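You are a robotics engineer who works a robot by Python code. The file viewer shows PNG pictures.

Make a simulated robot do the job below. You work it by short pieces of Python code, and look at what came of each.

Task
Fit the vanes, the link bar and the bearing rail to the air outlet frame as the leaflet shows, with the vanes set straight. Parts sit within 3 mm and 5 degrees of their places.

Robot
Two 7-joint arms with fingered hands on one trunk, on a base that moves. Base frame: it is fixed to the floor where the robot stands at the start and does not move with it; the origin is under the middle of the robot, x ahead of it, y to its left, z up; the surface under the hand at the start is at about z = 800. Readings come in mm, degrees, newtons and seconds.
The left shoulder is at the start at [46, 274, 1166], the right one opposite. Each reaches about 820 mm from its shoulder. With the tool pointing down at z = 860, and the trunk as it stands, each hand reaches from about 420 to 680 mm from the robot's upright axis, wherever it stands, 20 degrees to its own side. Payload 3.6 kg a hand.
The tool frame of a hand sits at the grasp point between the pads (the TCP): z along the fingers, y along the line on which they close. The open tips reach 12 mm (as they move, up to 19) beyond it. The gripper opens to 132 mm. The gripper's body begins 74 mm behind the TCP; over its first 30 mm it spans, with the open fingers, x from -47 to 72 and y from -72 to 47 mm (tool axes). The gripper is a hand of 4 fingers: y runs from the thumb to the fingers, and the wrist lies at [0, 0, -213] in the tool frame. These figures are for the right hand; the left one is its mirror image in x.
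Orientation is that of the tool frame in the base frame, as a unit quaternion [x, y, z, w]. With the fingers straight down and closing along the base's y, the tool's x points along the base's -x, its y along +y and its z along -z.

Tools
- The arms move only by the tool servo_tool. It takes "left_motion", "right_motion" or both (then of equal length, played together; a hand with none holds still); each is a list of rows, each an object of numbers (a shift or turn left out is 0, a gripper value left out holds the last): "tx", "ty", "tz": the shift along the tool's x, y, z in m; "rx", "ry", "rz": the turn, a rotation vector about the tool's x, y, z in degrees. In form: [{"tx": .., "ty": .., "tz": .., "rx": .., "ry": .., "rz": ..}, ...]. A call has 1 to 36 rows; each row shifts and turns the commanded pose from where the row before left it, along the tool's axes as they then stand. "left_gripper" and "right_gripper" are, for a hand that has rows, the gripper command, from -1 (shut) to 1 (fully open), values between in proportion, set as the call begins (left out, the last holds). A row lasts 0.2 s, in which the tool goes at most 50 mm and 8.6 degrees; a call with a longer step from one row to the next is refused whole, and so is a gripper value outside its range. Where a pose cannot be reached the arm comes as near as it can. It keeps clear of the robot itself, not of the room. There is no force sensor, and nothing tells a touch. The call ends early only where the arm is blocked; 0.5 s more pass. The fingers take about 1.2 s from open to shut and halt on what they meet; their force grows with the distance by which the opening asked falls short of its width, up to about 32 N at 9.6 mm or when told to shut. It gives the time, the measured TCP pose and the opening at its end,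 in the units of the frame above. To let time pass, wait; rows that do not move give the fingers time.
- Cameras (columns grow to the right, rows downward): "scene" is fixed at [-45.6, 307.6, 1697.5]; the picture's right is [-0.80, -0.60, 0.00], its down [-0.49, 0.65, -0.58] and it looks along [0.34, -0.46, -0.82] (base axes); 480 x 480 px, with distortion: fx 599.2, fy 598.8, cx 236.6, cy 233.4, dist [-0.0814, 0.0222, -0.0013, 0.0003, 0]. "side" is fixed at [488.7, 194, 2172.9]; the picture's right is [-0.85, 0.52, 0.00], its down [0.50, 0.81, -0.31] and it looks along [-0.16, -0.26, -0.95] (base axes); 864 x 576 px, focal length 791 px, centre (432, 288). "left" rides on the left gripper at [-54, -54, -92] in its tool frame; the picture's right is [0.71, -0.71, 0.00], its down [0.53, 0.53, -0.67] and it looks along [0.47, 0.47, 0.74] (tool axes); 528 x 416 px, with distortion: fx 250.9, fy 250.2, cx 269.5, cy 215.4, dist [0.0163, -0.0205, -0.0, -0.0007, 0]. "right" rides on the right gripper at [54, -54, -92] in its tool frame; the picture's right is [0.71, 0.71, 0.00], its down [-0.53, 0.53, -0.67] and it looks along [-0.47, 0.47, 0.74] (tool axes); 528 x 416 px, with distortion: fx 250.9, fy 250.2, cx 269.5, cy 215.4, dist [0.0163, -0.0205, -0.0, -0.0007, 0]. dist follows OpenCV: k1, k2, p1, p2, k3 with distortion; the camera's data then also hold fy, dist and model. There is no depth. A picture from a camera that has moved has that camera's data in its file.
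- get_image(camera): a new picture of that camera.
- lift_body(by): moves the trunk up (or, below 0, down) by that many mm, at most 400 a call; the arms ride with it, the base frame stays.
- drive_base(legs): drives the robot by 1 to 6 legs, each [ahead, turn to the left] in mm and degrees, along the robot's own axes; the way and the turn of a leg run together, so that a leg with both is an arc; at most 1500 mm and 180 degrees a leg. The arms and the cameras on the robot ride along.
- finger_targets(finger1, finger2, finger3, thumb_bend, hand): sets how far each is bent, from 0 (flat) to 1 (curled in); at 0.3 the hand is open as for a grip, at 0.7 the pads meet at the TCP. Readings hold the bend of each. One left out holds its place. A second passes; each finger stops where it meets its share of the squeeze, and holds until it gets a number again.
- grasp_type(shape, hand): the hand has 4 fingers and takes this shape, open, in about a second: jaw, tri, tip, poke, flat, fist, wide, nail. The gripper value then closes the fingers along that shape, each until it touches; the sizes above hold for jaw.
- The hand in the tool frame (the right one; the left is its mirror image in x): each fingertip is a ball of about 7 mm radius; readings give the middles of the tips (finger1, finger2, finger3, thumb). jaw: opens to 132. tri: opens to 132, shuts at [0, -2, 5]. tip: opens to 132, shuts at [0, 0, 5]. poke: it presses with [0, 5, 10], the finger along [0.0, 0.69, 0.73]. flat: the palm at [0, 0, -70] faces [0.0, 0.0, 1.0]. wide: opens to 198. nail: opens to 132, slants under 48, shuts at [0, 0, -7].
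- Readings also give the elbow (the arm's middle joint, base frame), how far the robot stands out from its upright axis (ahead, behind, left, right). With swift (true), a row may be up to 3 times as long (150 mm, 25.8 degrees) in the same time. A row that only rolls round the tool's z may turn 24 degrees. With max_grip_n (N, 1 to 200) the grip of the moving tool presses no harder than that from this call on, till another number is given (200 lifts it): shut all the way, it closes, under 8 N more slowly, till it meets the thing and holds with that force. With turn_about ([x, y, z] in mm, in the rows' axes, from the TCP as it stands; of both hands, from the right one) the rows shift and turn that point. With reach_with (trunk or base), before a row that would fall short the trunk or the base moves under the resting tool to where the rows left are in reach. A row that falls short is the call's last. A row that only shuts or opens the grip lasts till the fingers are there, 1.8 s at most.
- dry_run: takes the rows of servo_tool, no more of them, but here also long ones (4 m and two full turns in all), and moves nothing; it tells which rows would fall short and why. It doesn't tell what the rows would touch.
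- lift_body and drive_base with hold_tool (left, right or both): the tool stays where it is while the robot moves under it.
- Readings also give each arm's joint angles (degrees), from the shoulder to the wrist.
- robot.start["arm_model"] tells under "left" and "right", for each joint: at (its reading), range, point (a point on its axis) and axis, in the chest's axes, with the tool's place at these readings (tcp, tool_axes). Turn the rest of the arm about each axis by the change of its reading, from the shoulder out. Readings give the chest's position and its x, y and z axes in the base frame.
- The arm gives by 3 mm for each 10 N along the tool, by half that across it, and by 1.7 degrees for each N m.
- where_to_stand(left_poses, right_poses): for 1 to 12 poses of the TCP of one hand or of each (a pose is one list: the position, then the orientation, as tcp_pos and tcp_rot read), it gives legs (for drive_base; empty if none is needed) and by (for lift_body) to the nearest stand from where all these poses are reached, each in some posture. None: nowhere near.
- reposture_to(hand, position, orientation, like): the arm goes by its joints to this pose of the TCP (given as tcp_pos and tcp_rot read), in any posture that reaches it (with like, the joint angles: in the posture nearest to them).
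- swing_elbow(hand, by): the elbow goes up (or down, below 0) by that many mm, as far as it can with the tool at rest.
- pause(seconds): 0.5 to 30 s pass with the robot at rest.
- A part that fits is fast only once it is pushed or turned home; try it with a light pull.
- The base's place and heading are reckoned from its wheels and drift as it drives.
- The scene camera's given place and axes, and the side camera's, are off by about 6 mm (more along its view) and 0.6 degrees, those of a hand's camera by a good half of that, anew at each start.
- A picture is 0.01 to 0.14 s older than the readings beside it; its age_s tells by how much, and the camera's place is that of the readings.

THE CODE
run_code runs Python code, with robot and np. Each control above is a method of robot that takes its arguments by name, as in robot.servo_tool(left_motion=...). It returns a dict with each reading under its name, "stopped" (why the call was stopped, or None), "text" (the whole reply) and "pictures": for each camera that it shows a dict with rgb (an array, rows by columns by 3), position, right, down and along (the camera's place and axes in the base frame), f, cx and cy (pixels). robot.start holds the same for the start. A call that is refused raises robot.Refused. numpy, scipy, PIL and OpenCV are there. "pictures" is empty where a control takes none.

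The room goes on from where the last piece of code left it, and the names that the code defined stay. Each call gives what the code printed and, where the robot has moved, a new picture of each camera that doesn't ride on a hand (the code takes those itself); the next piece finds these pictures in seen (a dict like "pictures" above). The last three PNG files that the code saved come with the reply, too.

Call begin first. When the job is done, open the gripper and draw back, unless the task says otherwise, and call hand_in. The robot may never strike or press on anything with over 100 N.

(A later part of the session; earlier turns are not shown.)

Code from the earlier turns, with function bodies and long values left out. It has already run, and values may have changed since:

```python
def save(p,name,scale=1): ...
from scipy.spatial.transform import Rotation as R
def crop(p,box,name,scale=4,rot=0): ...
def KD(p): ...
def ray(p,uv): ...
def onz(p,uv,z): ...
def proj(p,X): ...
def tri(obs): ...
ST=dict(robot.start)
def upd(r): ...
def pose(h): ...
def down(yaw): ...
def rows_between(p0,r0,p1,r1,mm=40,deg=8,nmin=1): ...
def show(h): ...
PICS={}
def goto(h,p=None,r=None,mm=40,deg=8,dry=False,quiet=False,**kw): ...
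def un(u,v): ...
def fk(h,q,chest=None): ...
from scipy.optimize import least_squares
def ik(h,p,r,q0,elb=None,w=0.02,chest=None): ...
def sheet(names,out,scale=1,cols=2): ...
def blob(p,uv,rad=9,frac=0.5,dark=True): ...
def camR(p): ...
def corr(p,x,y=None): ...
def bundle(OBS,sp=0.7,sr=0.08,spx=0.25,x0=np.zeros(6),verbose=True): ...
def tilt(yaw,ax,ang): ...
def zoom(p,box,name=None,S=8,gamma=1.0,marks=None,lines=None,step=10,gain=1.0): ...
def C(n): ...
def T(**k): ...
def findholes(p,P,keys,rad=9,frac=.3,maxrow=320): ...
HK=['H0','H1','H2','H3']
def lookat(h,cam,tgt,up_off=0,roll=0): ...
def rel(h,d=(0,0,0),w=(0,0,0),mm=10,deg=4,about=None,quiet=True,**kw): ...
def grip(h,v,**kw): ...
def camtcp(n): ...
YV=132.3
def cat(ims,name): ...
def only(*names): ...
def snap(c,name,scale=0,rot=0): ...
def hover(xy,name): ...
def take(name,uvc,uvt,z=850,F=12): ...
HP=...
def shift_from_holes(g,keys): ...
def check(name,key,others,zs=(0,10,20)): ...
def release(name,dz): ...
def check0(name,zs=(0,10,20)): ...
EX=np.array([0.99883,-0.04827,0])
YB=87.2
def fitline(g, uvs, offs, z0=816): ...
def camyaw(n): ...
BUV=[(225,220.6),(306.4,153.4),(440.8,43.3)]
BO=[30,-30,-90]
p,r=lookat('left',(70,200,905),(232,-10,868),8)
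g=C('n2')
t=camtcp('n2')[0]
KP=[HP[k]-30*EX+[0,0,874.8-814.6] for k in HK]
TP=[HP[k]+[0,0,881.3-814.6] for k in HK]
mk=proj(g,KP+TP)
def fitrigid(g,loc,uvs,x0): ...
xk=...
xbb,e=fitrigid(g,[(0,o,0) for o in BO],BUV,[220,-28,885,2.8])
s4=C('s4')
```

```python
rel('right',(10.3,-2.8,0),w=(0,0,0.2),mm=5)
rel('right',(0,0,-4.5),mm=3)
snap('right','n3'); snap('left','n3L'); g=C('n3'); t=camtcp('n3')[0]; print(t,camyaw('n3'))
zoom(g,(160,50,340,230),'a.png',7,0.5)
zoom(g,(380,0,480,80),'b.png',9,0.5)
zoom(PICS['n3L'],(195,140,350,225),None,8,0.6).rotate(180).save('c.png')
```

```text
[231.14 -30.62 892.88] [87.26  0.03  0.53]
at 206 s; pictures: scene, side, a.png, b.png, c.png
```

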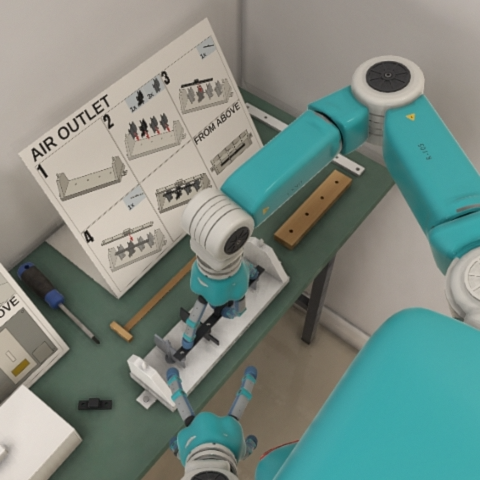

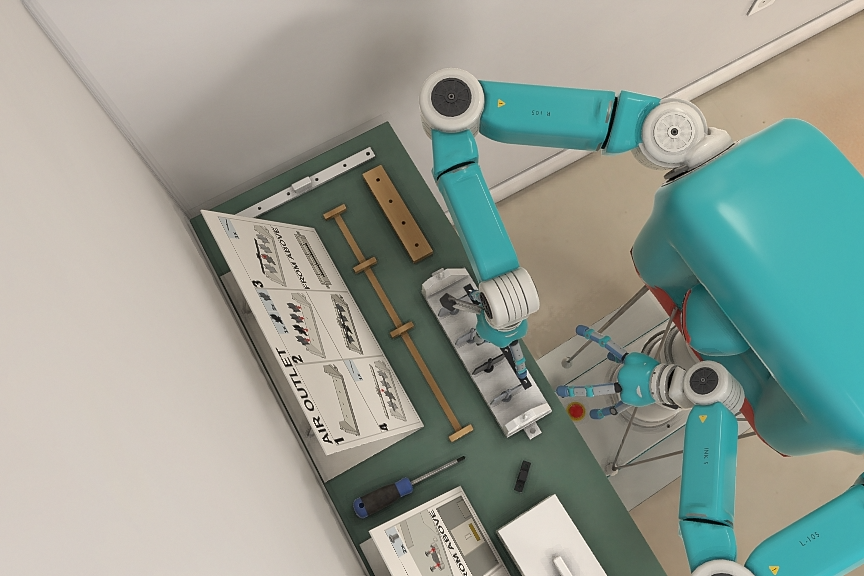

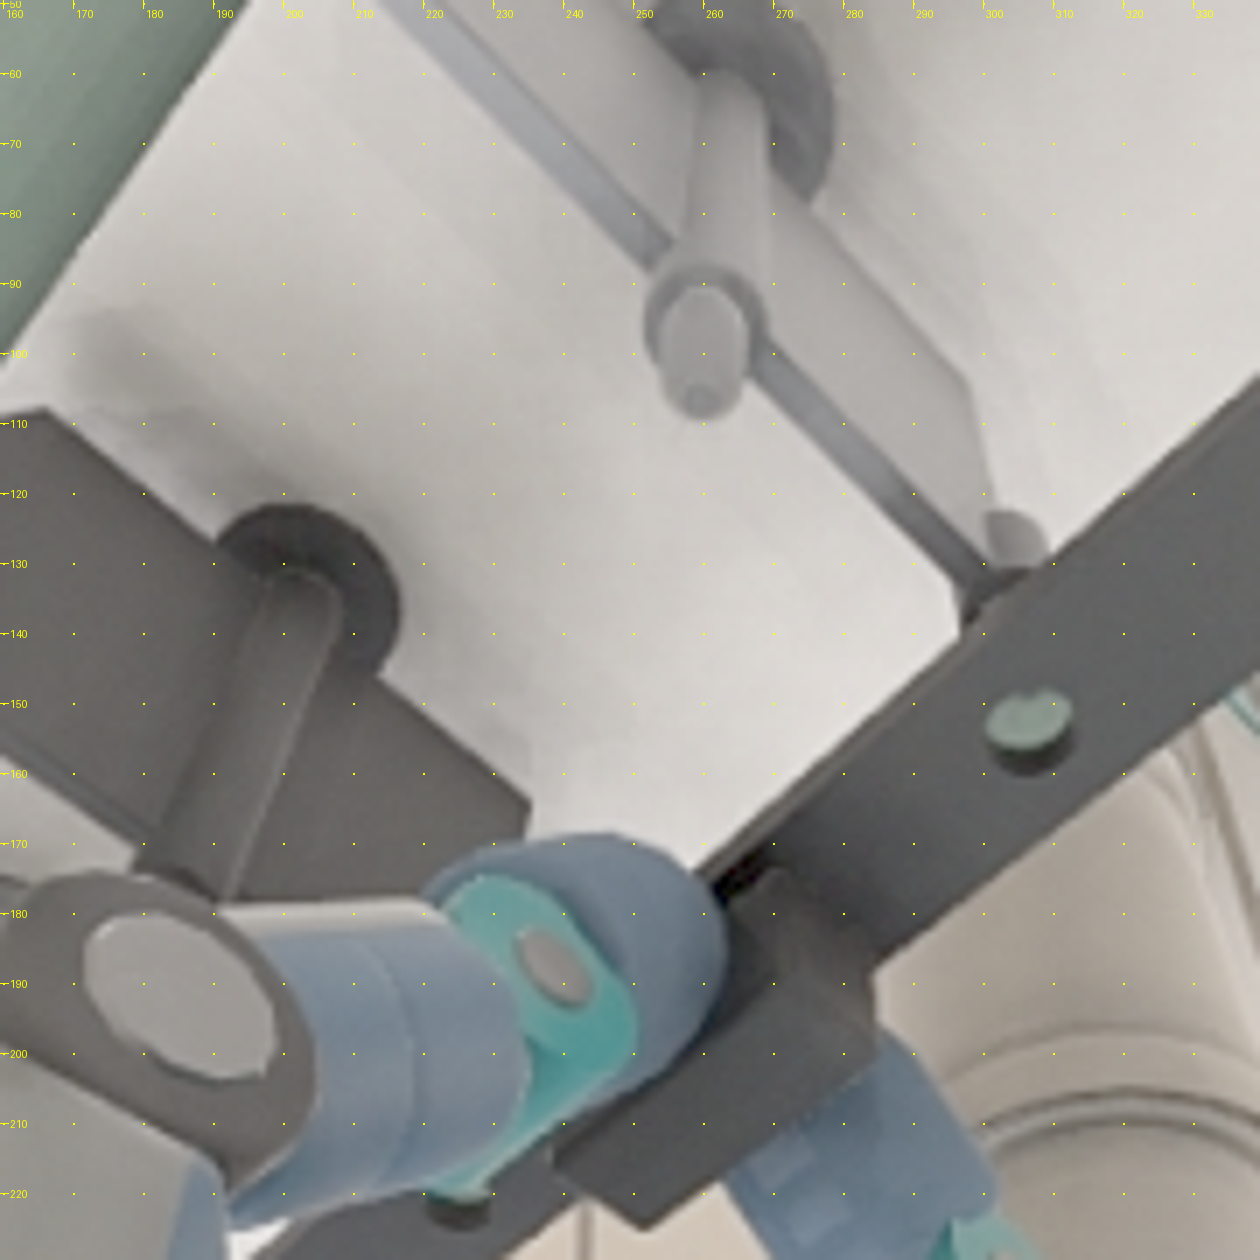

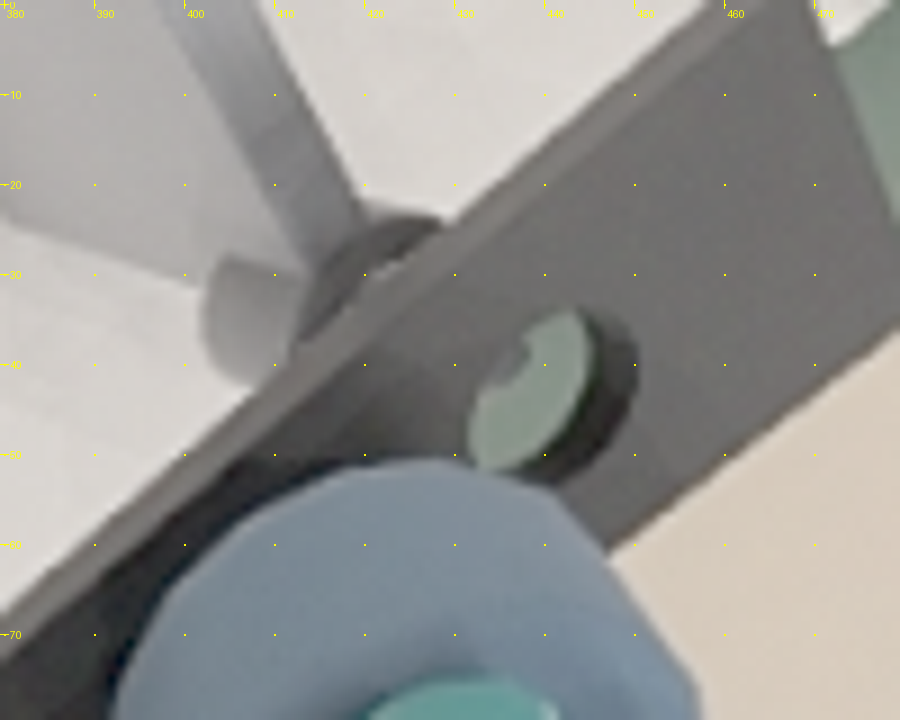

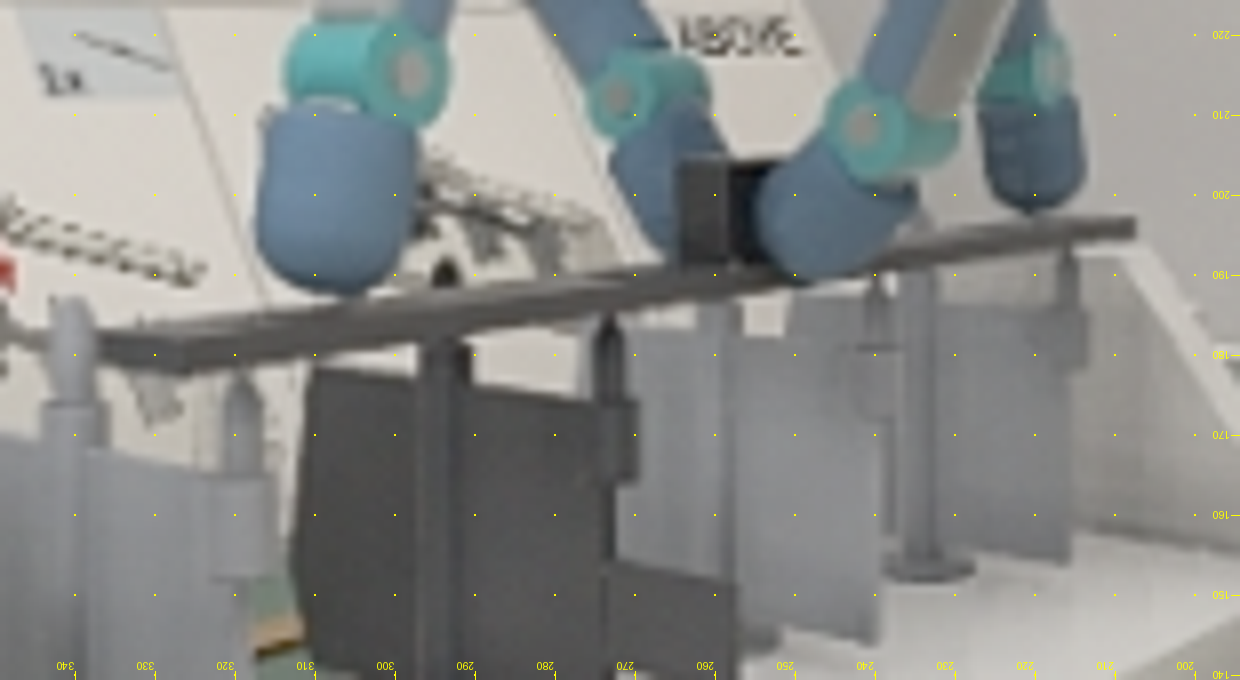

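```python
g2=C('n2'); T2=onz(g2,(243.3,79.2),882.0); K2=onz(g2,(294,125.6),875.4); K3=onz(g2,(423,7.4),875.4)
for z in (881,882,883):
    s_=onz(g,(259.4,106.2),z)-T2
    print(z,'shift',s_,'K2',K2+s_,'K3',K3+s_,proj(g,[K2+s_,K3+s_]).tolist())
xbb,e=fitrigid(g,[(0,o,0) for o in BO],BUV,[220,-28,885,2.8]); print(xbb,e)
print([xbb[:3]+R.from_euler('z',-xbb[3],degrees=True).apply([0,o,0]) for o in (-30,-90)])
print(onz(g,(436,38.5),875.4))
```

```text
881 shift [ 1.04 -0.14 -1.  ] K2 [229.96 -60.41 874.4 ] K3 [ 227.02 -120.75  874.4 ] [[305.79971565196576, 146.65119693088553], [433.2877510917844, 39.26597671722797]]
882 shift [ 1.24 -0.42  0.  ] K2 [230.16 -60.68 875.4 ] K3 [ 227.23 -121.02  875.4 ] [[306.1760942770584, 146.97894178188398], [435.0889242804134, 38.601107126141386]]
883 shift [ 1.45 -0.69  1.  ] K2 [230.36 -60.95 876.4 ] K3 [ 227.43 -121.29  876.4 ] [[306.5586332901989, 147.31204252400374], [436.9258311166021, 37.924359154345126]]
[231.81 -30.25 881.15   2.89] [-0.16  0.05  0.25  0.   -0.1  -0.03]
[array([230.29, -60.21, 881.15]), array([ 227.26, -120.13,  881.15])]
[ 227.01 -121.27  875.4 ]
at 206 s; pictures: none, as the robot has not moved
```

```python
rel('right',(-0.1,-0.6,-1.5),mm=2)
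rel('right',(0,0,-7),mm=1.5)
snap('right','n4',2); snap('left','n4L'); g=C('n4'); t=camtcp('n4')[0]; print(t,camyaw('n4'))
zoom(PICS['n4L'],(195,140,350,225),None,8,0.6).rotate(180).save('c.png')
```

```text
[231.6  -29.97 884.55] [87.35 -0.05  0.63]
at 208 s; pictures: scene, side, n4.png, c.png
```

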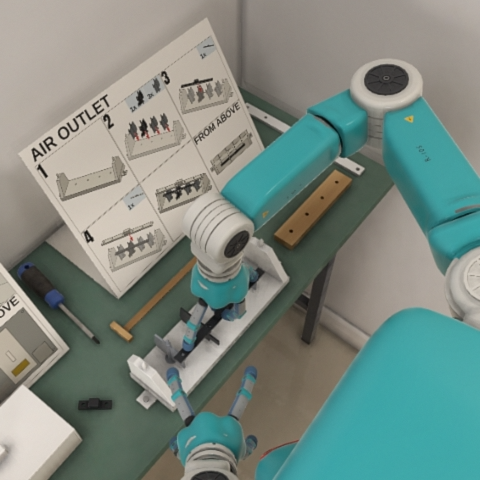

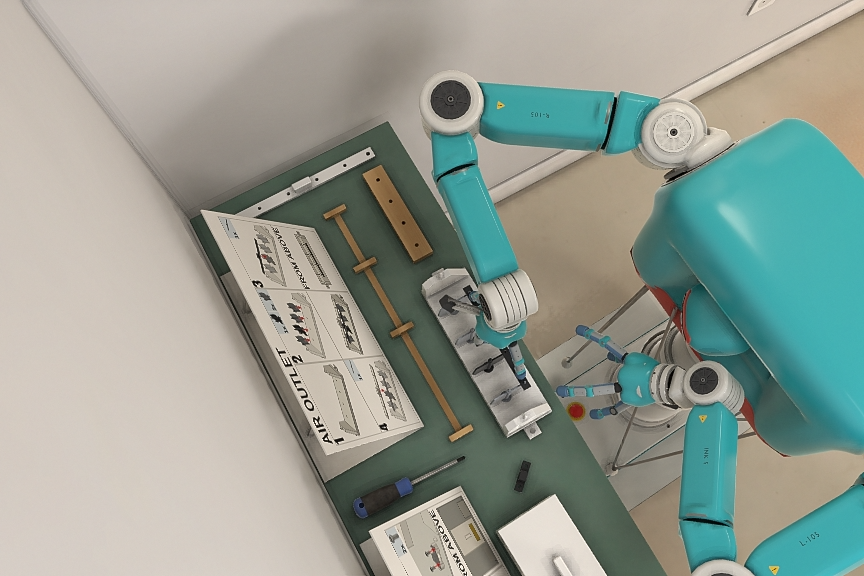

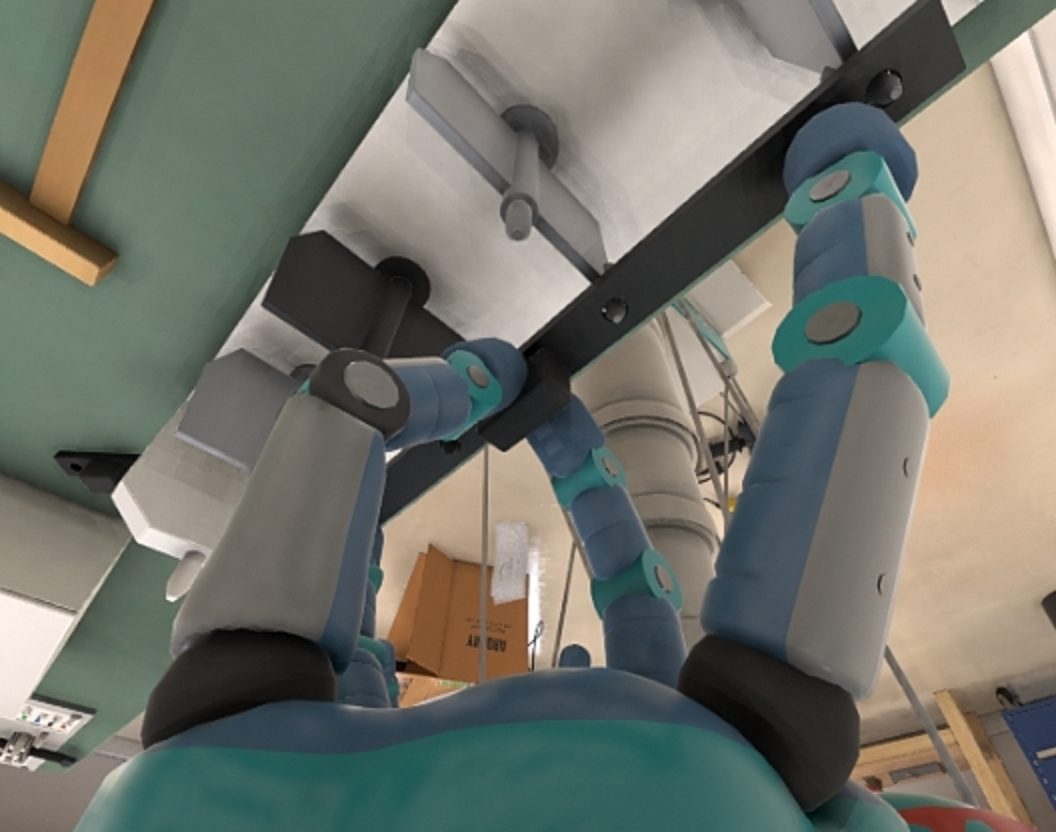

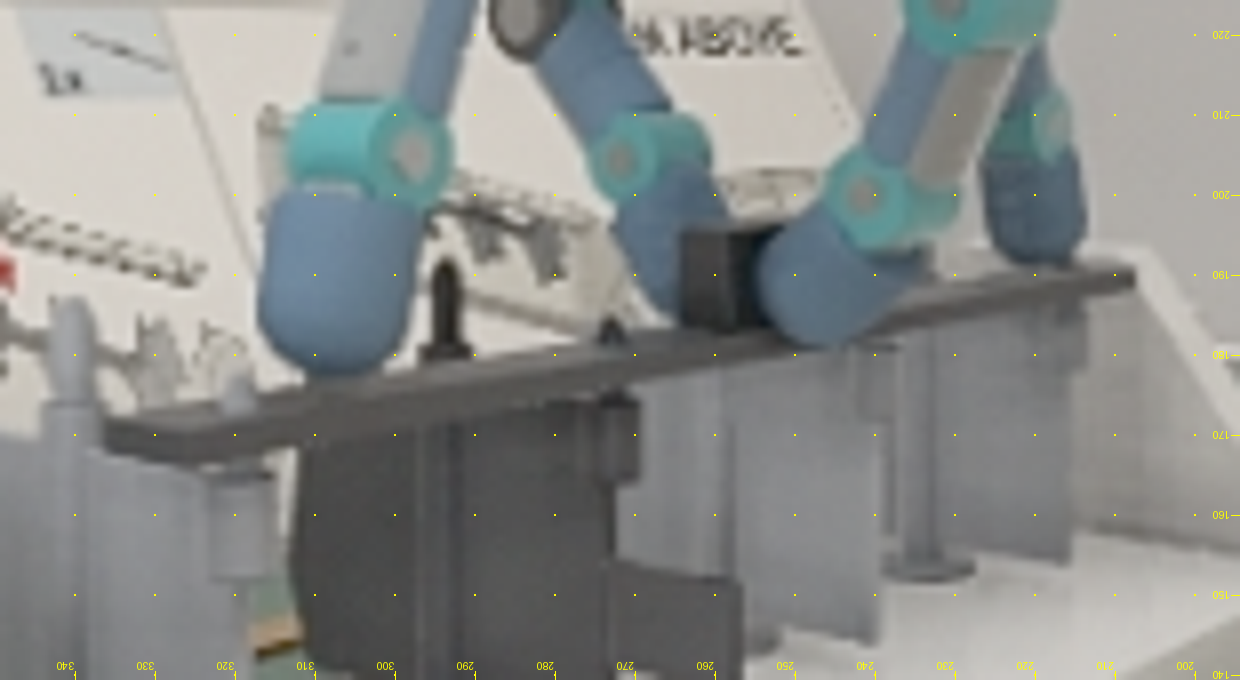

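```python
rel('right',(0,0,-3.3),mm=1.5)
snap('right','n5',2); snap('left','n5L'); g=C('n5'); t=camtcp('n5')[0]; print(t,camyaw('n5'))
zoom(PICS['n5L'],(195,140,350,225),None,8,0.6).rotate(180).save('c.png')
```

```text
[229.82 -30.51 880.89] [87.26  0.09  0.6 ]
at 209 s; pictures: scene, side, n5.png, c.png
```

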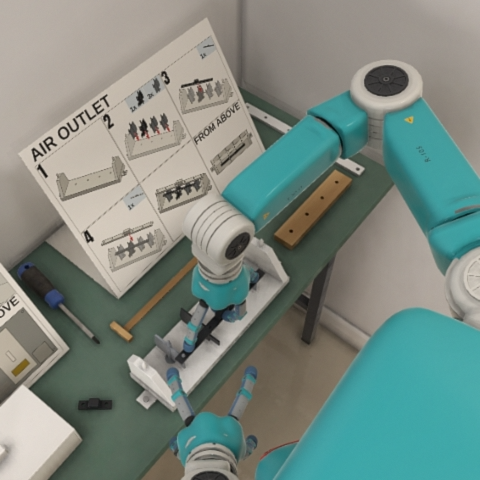

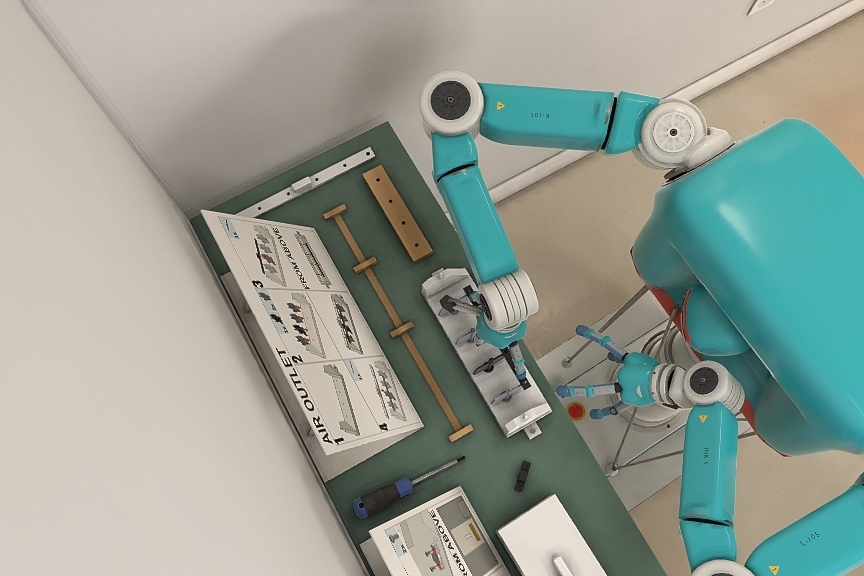

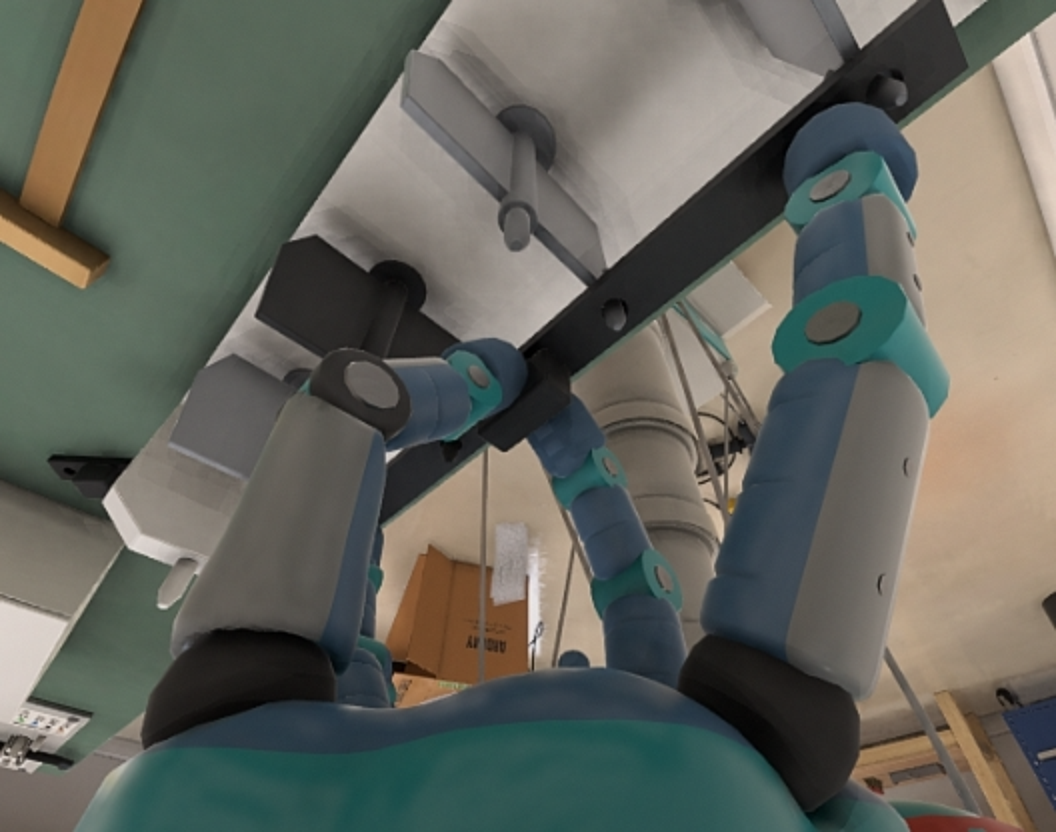

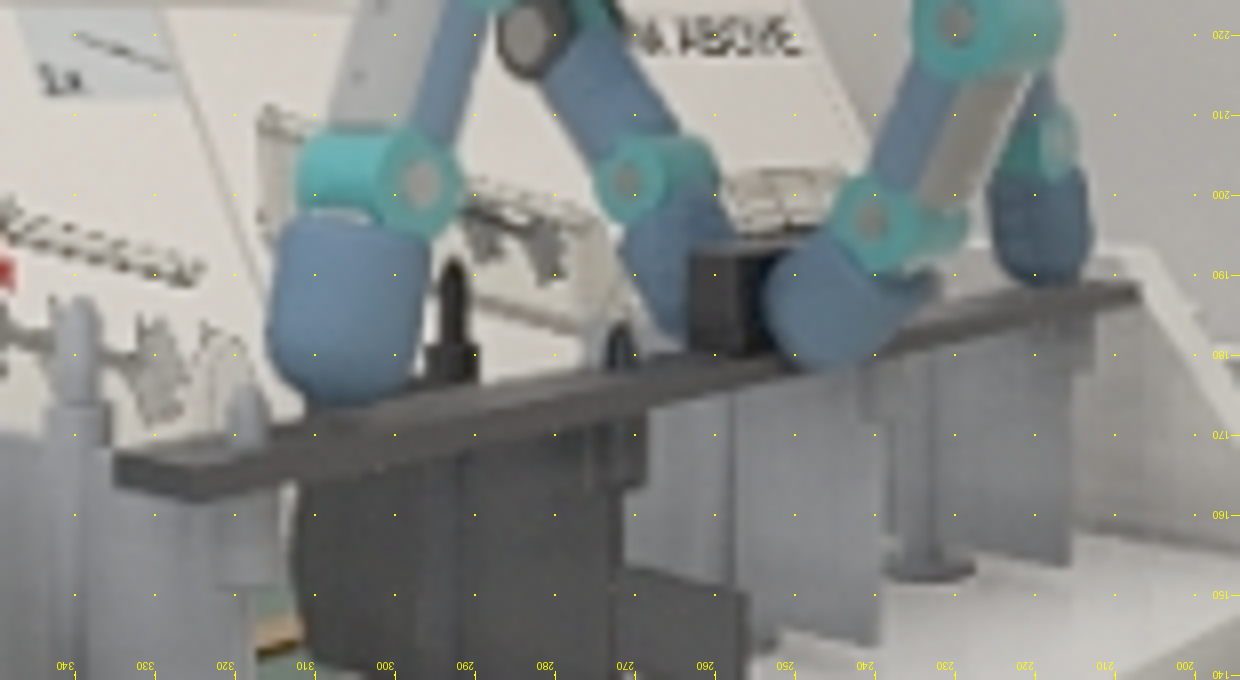

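```python
rel('right',(0.8,0,0.5),mm=1.5)
o=upd(robot.finger_targets(finger2=0.62,thumb_bend=0.6,hand='right')); print(ST['right_fingertips'],ST['right_bend'])
snap('right','n6'); snap('left','n6L')
rel('right',(0,0,35),mm=6)
snap('right','n7',2); snap('left','n7L')
cat([zoom(PICS[n],(195,140,350,225),None,4,0.6).rotate(180) for n in ['n3L','n6L']],'b.png')
zoom(PICS['n7L'],(195,100,360,215),None,8,0.6).rotate(180).save('c.png')
```

```text
[[74.9, -0.4, 3.8], [0.3, 19.3, 5.2], [-74.9, -0.6, 3.3], [-0.5, -22.7, 5.1]] [0.28, 0.63, 0.28, 0.6]
at 212 s; pictures: scene, side, n7.png, b.png, c.png
```

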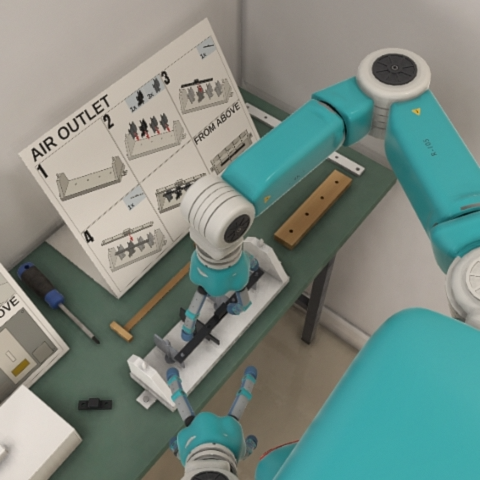

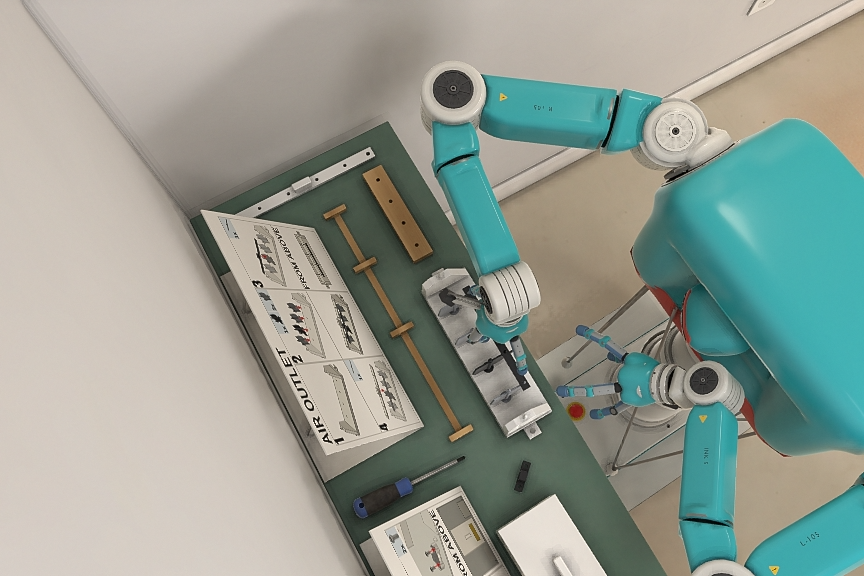

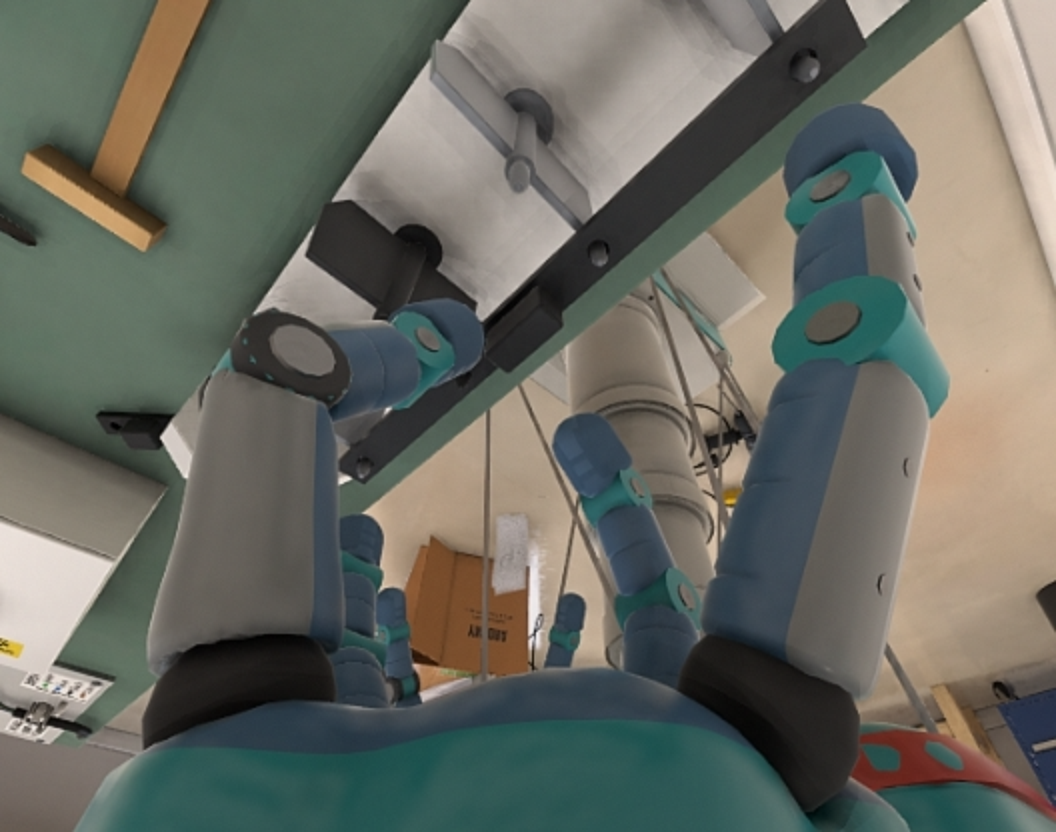

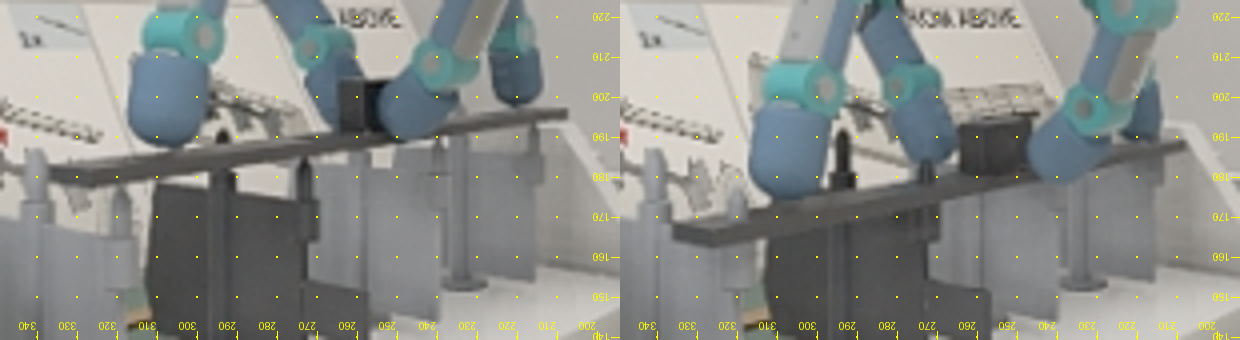

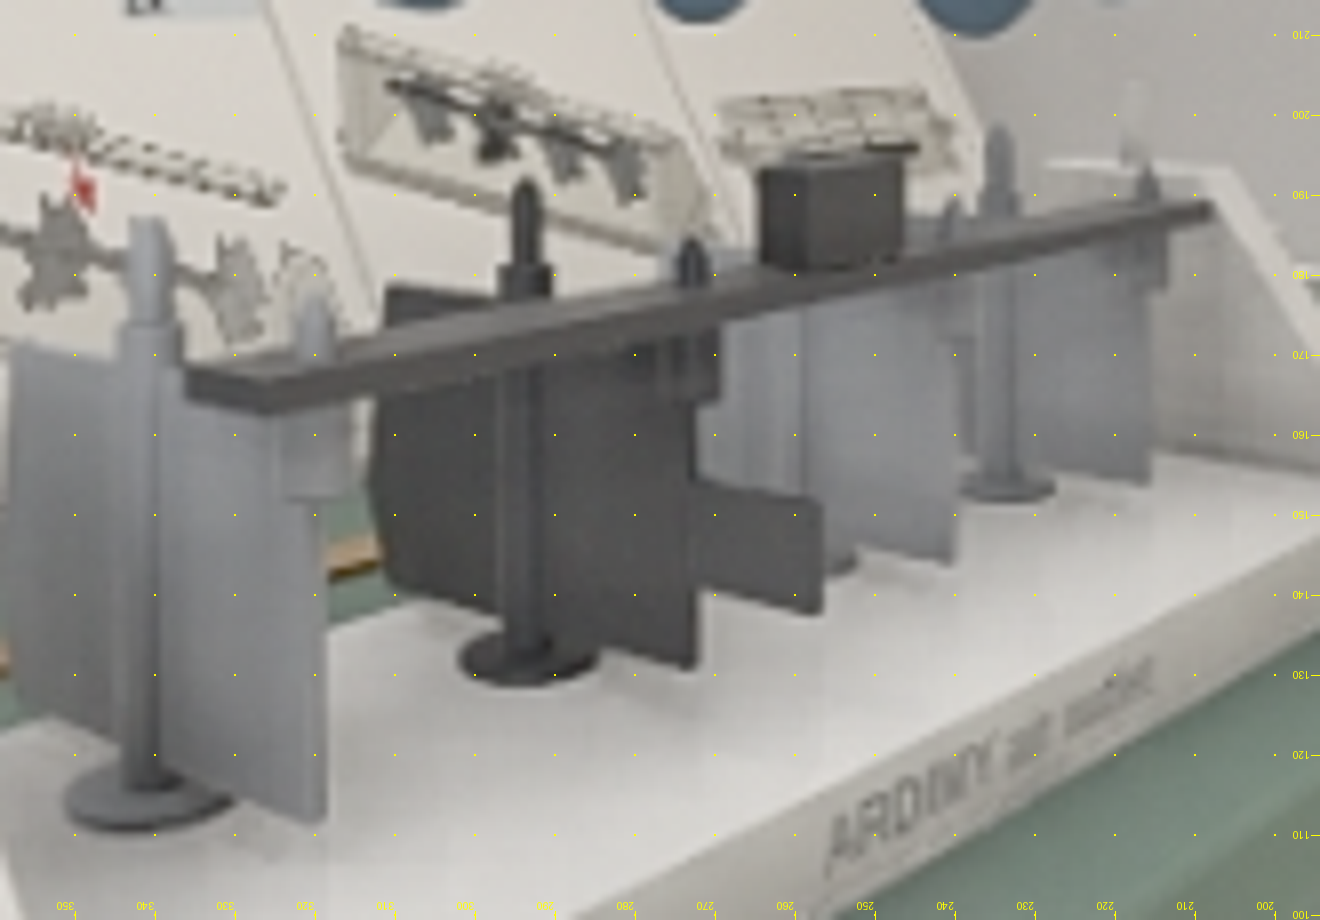

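```python
rel('right',(0,0,25),mm=10)
goto('right',[240,-30,945],down(YV),quiet=True)
grip('right',-0.45)
snap('right','t1',2); g=C('t1')
zoom(g,(10,70,270,170),'a.png',5,0.7); zoom(g,(265,70,525,170),'b.png',5,0.7)
```

```text
width 35.0 tips [[92.9, 0.3, -6.6], [-0.4, 24.5, 6.5], [-94.8, -1.0, -9.2], [0.1, -24.7, 4.9]] bend [0.08, 0.59, 0.07, 0.59]
at 215 s; pictures: scene, side, t1.png, a.png, b.png
```

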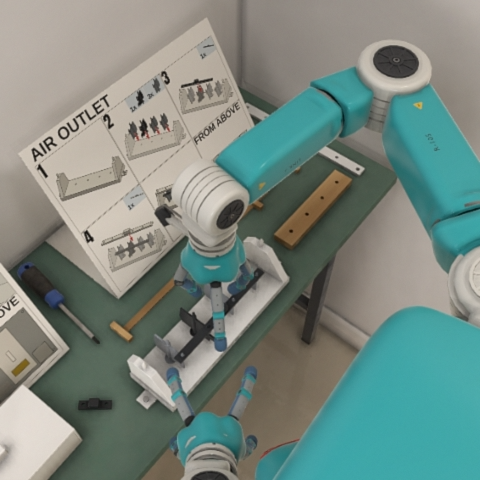

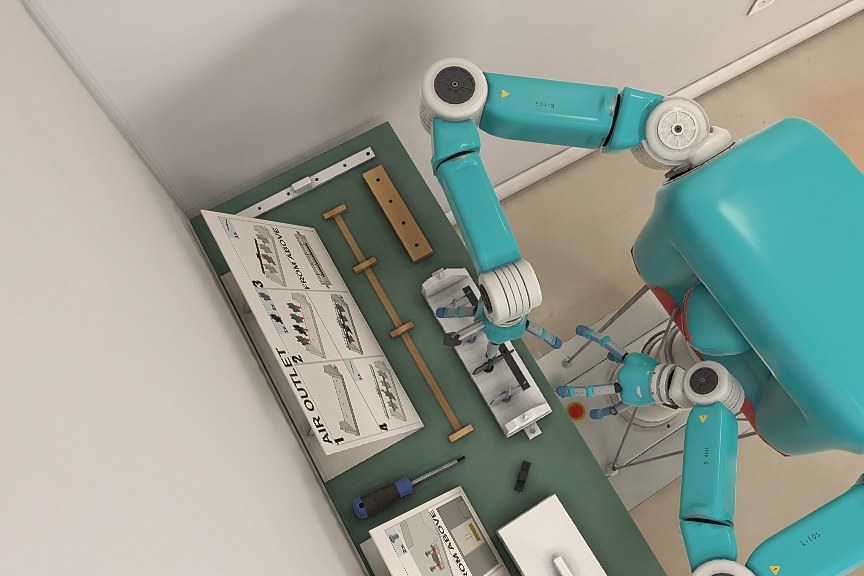

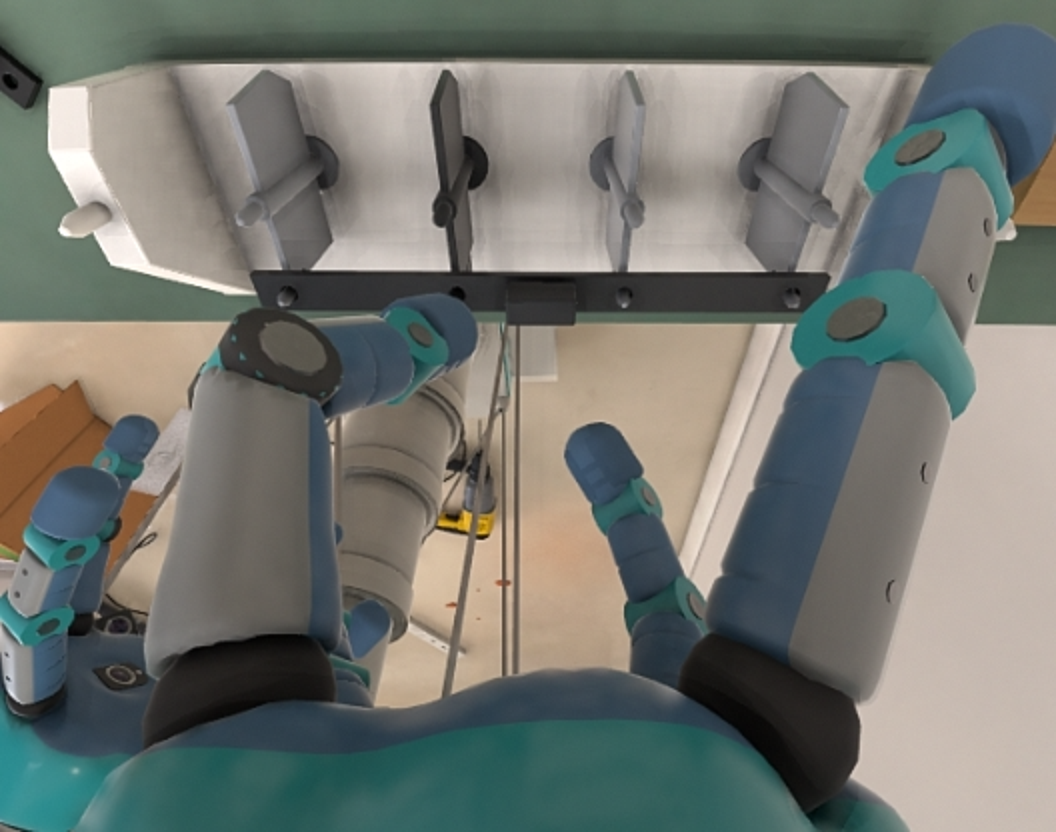

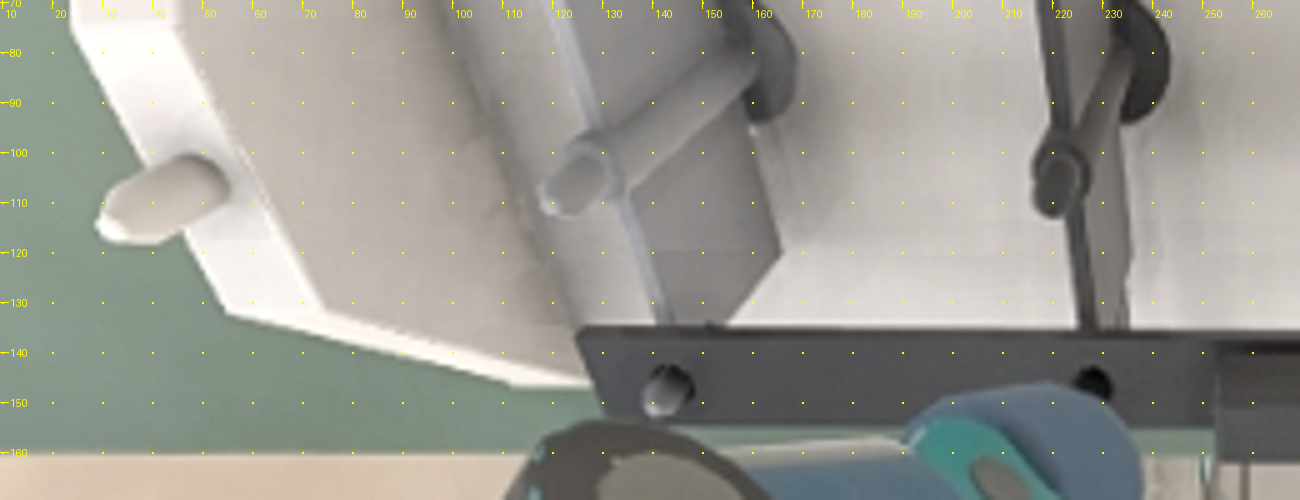

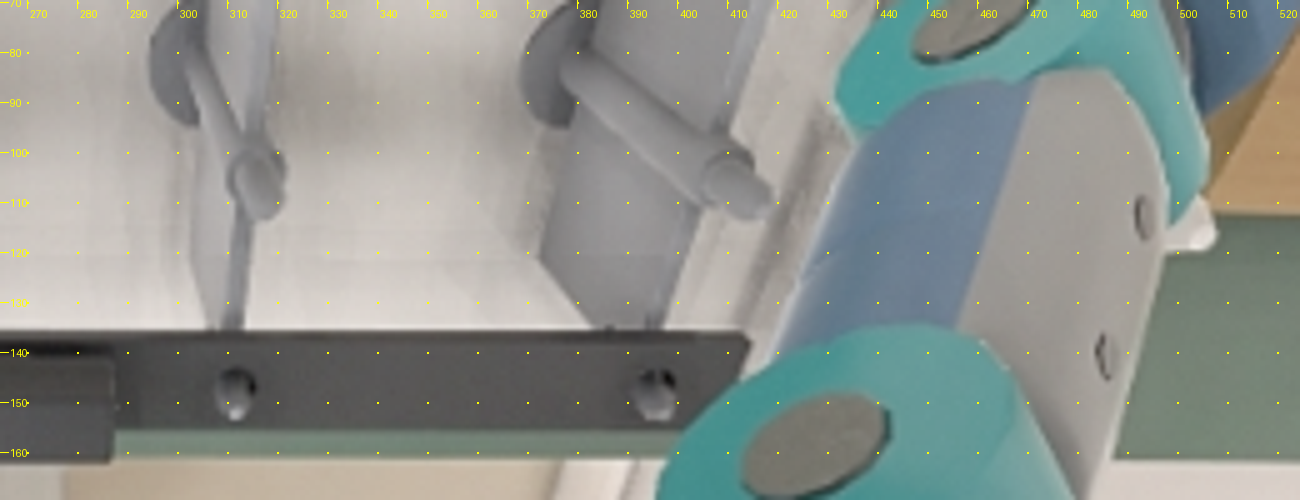

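```python
def rep(g,tops,dow,zt=882,zd=888):
    D=[onz(g,uv,zd) for uv in dow]; c=(D[0]+D[1])/2; ey=(D[0]-D[1]); L=np.linalg.norm(ey); ey/=L; ex=np.array([ey[1],-ey[0],0])
    print('dowels',np.round(D,1).tolist(),'L',round(L,1),'head',np.degrees(np.arctan2(ey[0],ey[1])).round(2))
    print('tops',[(round(float((onz(g,uv,zt)-c)@ex),2),round(float((onz(g,uv,zt)-c)@ey),2)) for uv in tops]); return c,ex,ey
tops=[(119.7,109.6),(220,110.3),(317,111),(416.5,110.5)]; dow=[(31,114.6),(505.2,116.3)]
for zt,zd in [(882,888),(881,888),(881,887),(880,886.5)]: c,ex,ey=rep(g,tops,dow,zt,zd)
print('cranks',[((onz(g,uv,873.5)-c)@ex,(onz(g,uv,873.5)-c)@ey) for uv in [(140.3,151),(311.5,151.7),(397.5,151.7)]])
zoom(PICS['s1'],(10,70,270,170),'a.png',5,0.7); zoom(PICS['s1'],(265,70,525,170),'b.png',5,0.7)
```

```text
dowels [[266.8, 110.1, 888.0], [252.9, -172.6, 888.0]] L 283.0 head 2.81
tops [(0.46, 90.77), (0.29, 30.15), (0.09, -28.93), (0.59, -89.65)]
dowels [[266.8, 110.1, 888.0], [252.9, -172.6, 888.0]] L 283.0 head 2.81
tops [(0.11, 91.35), (-0.06, 30.34), (-0.26, -29.12), (0.24, -90.23)]
dowels [[266.5, 111.1, 887.0], [252.5, -173.5, 887.0]] L 284.9 head 2.81
tops [(0.48, 91.35), (0.31, 30.34), (0.11, -29.11), (0.61, -90.22)]
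dowels [[266.4, 111.5, 886.5], [252.3, -173.9, 886.5]] L 285.8 head 2.81
tops [(0.31, 91.93), (0.14, 30.53), (-0.06, -29.3), (0.44, -90.79)]
cranks [(np.float64(-30.935392630098015), np.float64(92.34313264310364)), (np.float64(-31.02286072130335), np.float64(-30.3375902952538)), (np.float64(-30.925153999316937), np.float64(-92.30836673342182))]
at 215 s; pictures: a.png, b.png
```

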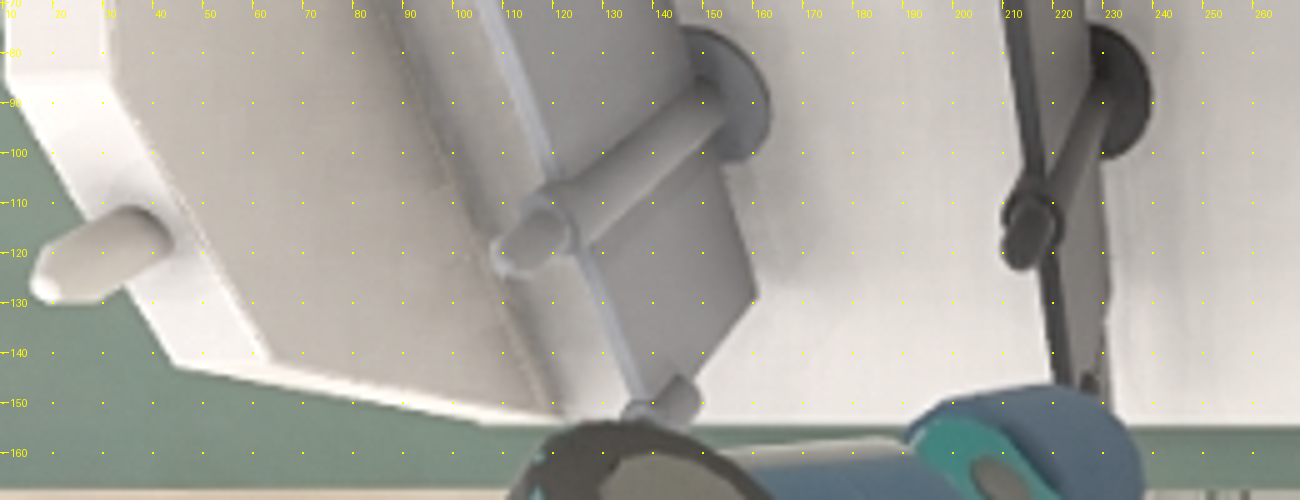

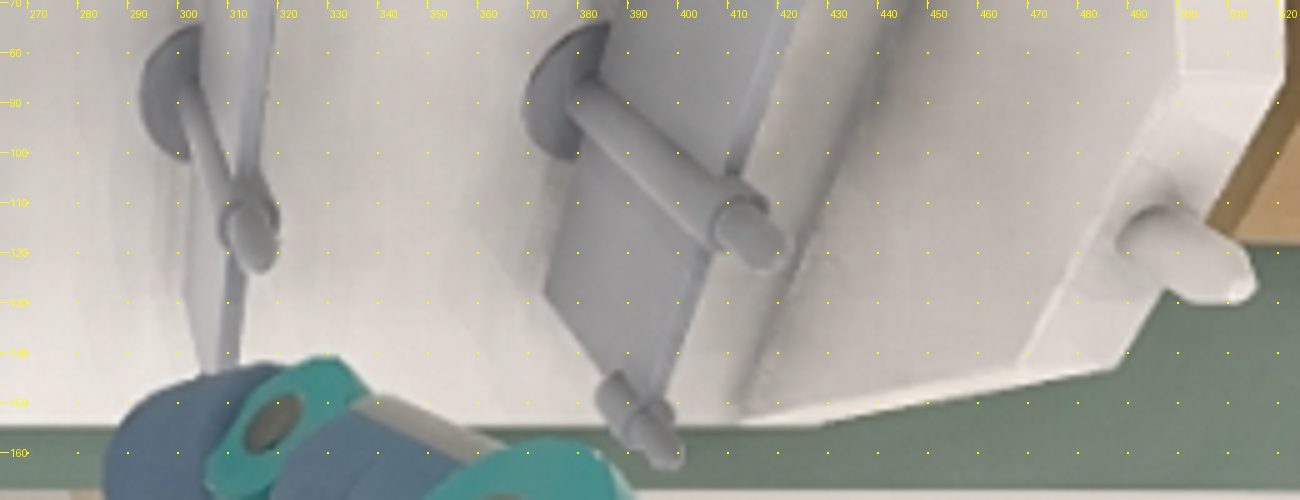

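```python
def vplane(g,uvs):
    out=[]
    for uv in uvs:
        o,v=ray(g,uv); n=np.array([v[1],-v[0]]); n/=np.linalg.norm(n); out.append((n,n@o[:2]))
    return out
zoom(PICS['c2'],(440,240,528,380),'a.png',7,1.0,gain=1.3)
zoom(PICS['sc3'],(215,0,300,130),'b.png',7,1.0,gain=1.3)
YR=177.2
goto('right',[250,-200,980],down(YV),quiet=True)
goto('right',[290,-380,960],down(YR))
snap('right','u1',2)
goto('right',[358,-480,822],down(YR),dry=True)
print(robot.where_to_stand(right_poses=[[358,-480,822]+list(down(YR).as_quat())])['text'])
```

```text
right pos [ 292.5 -380.6  960.9] ypr [177.7  -0.   -0.1] w 35.1 elbow [5.3, -399.5, 1207.3] q [66.6, 95.1, -70.2, 89.1, -77.9, 82.1, -78.3] out [526.0, 258.0, 354.0, 639.0]
every row is in reach
legs: [[0.0, -45.0], [106.1, 0.0], [0.0, 45.0]]
by: -100.0
at 219 s; pictures: scene, side, a.png, b.png, u1.png
```

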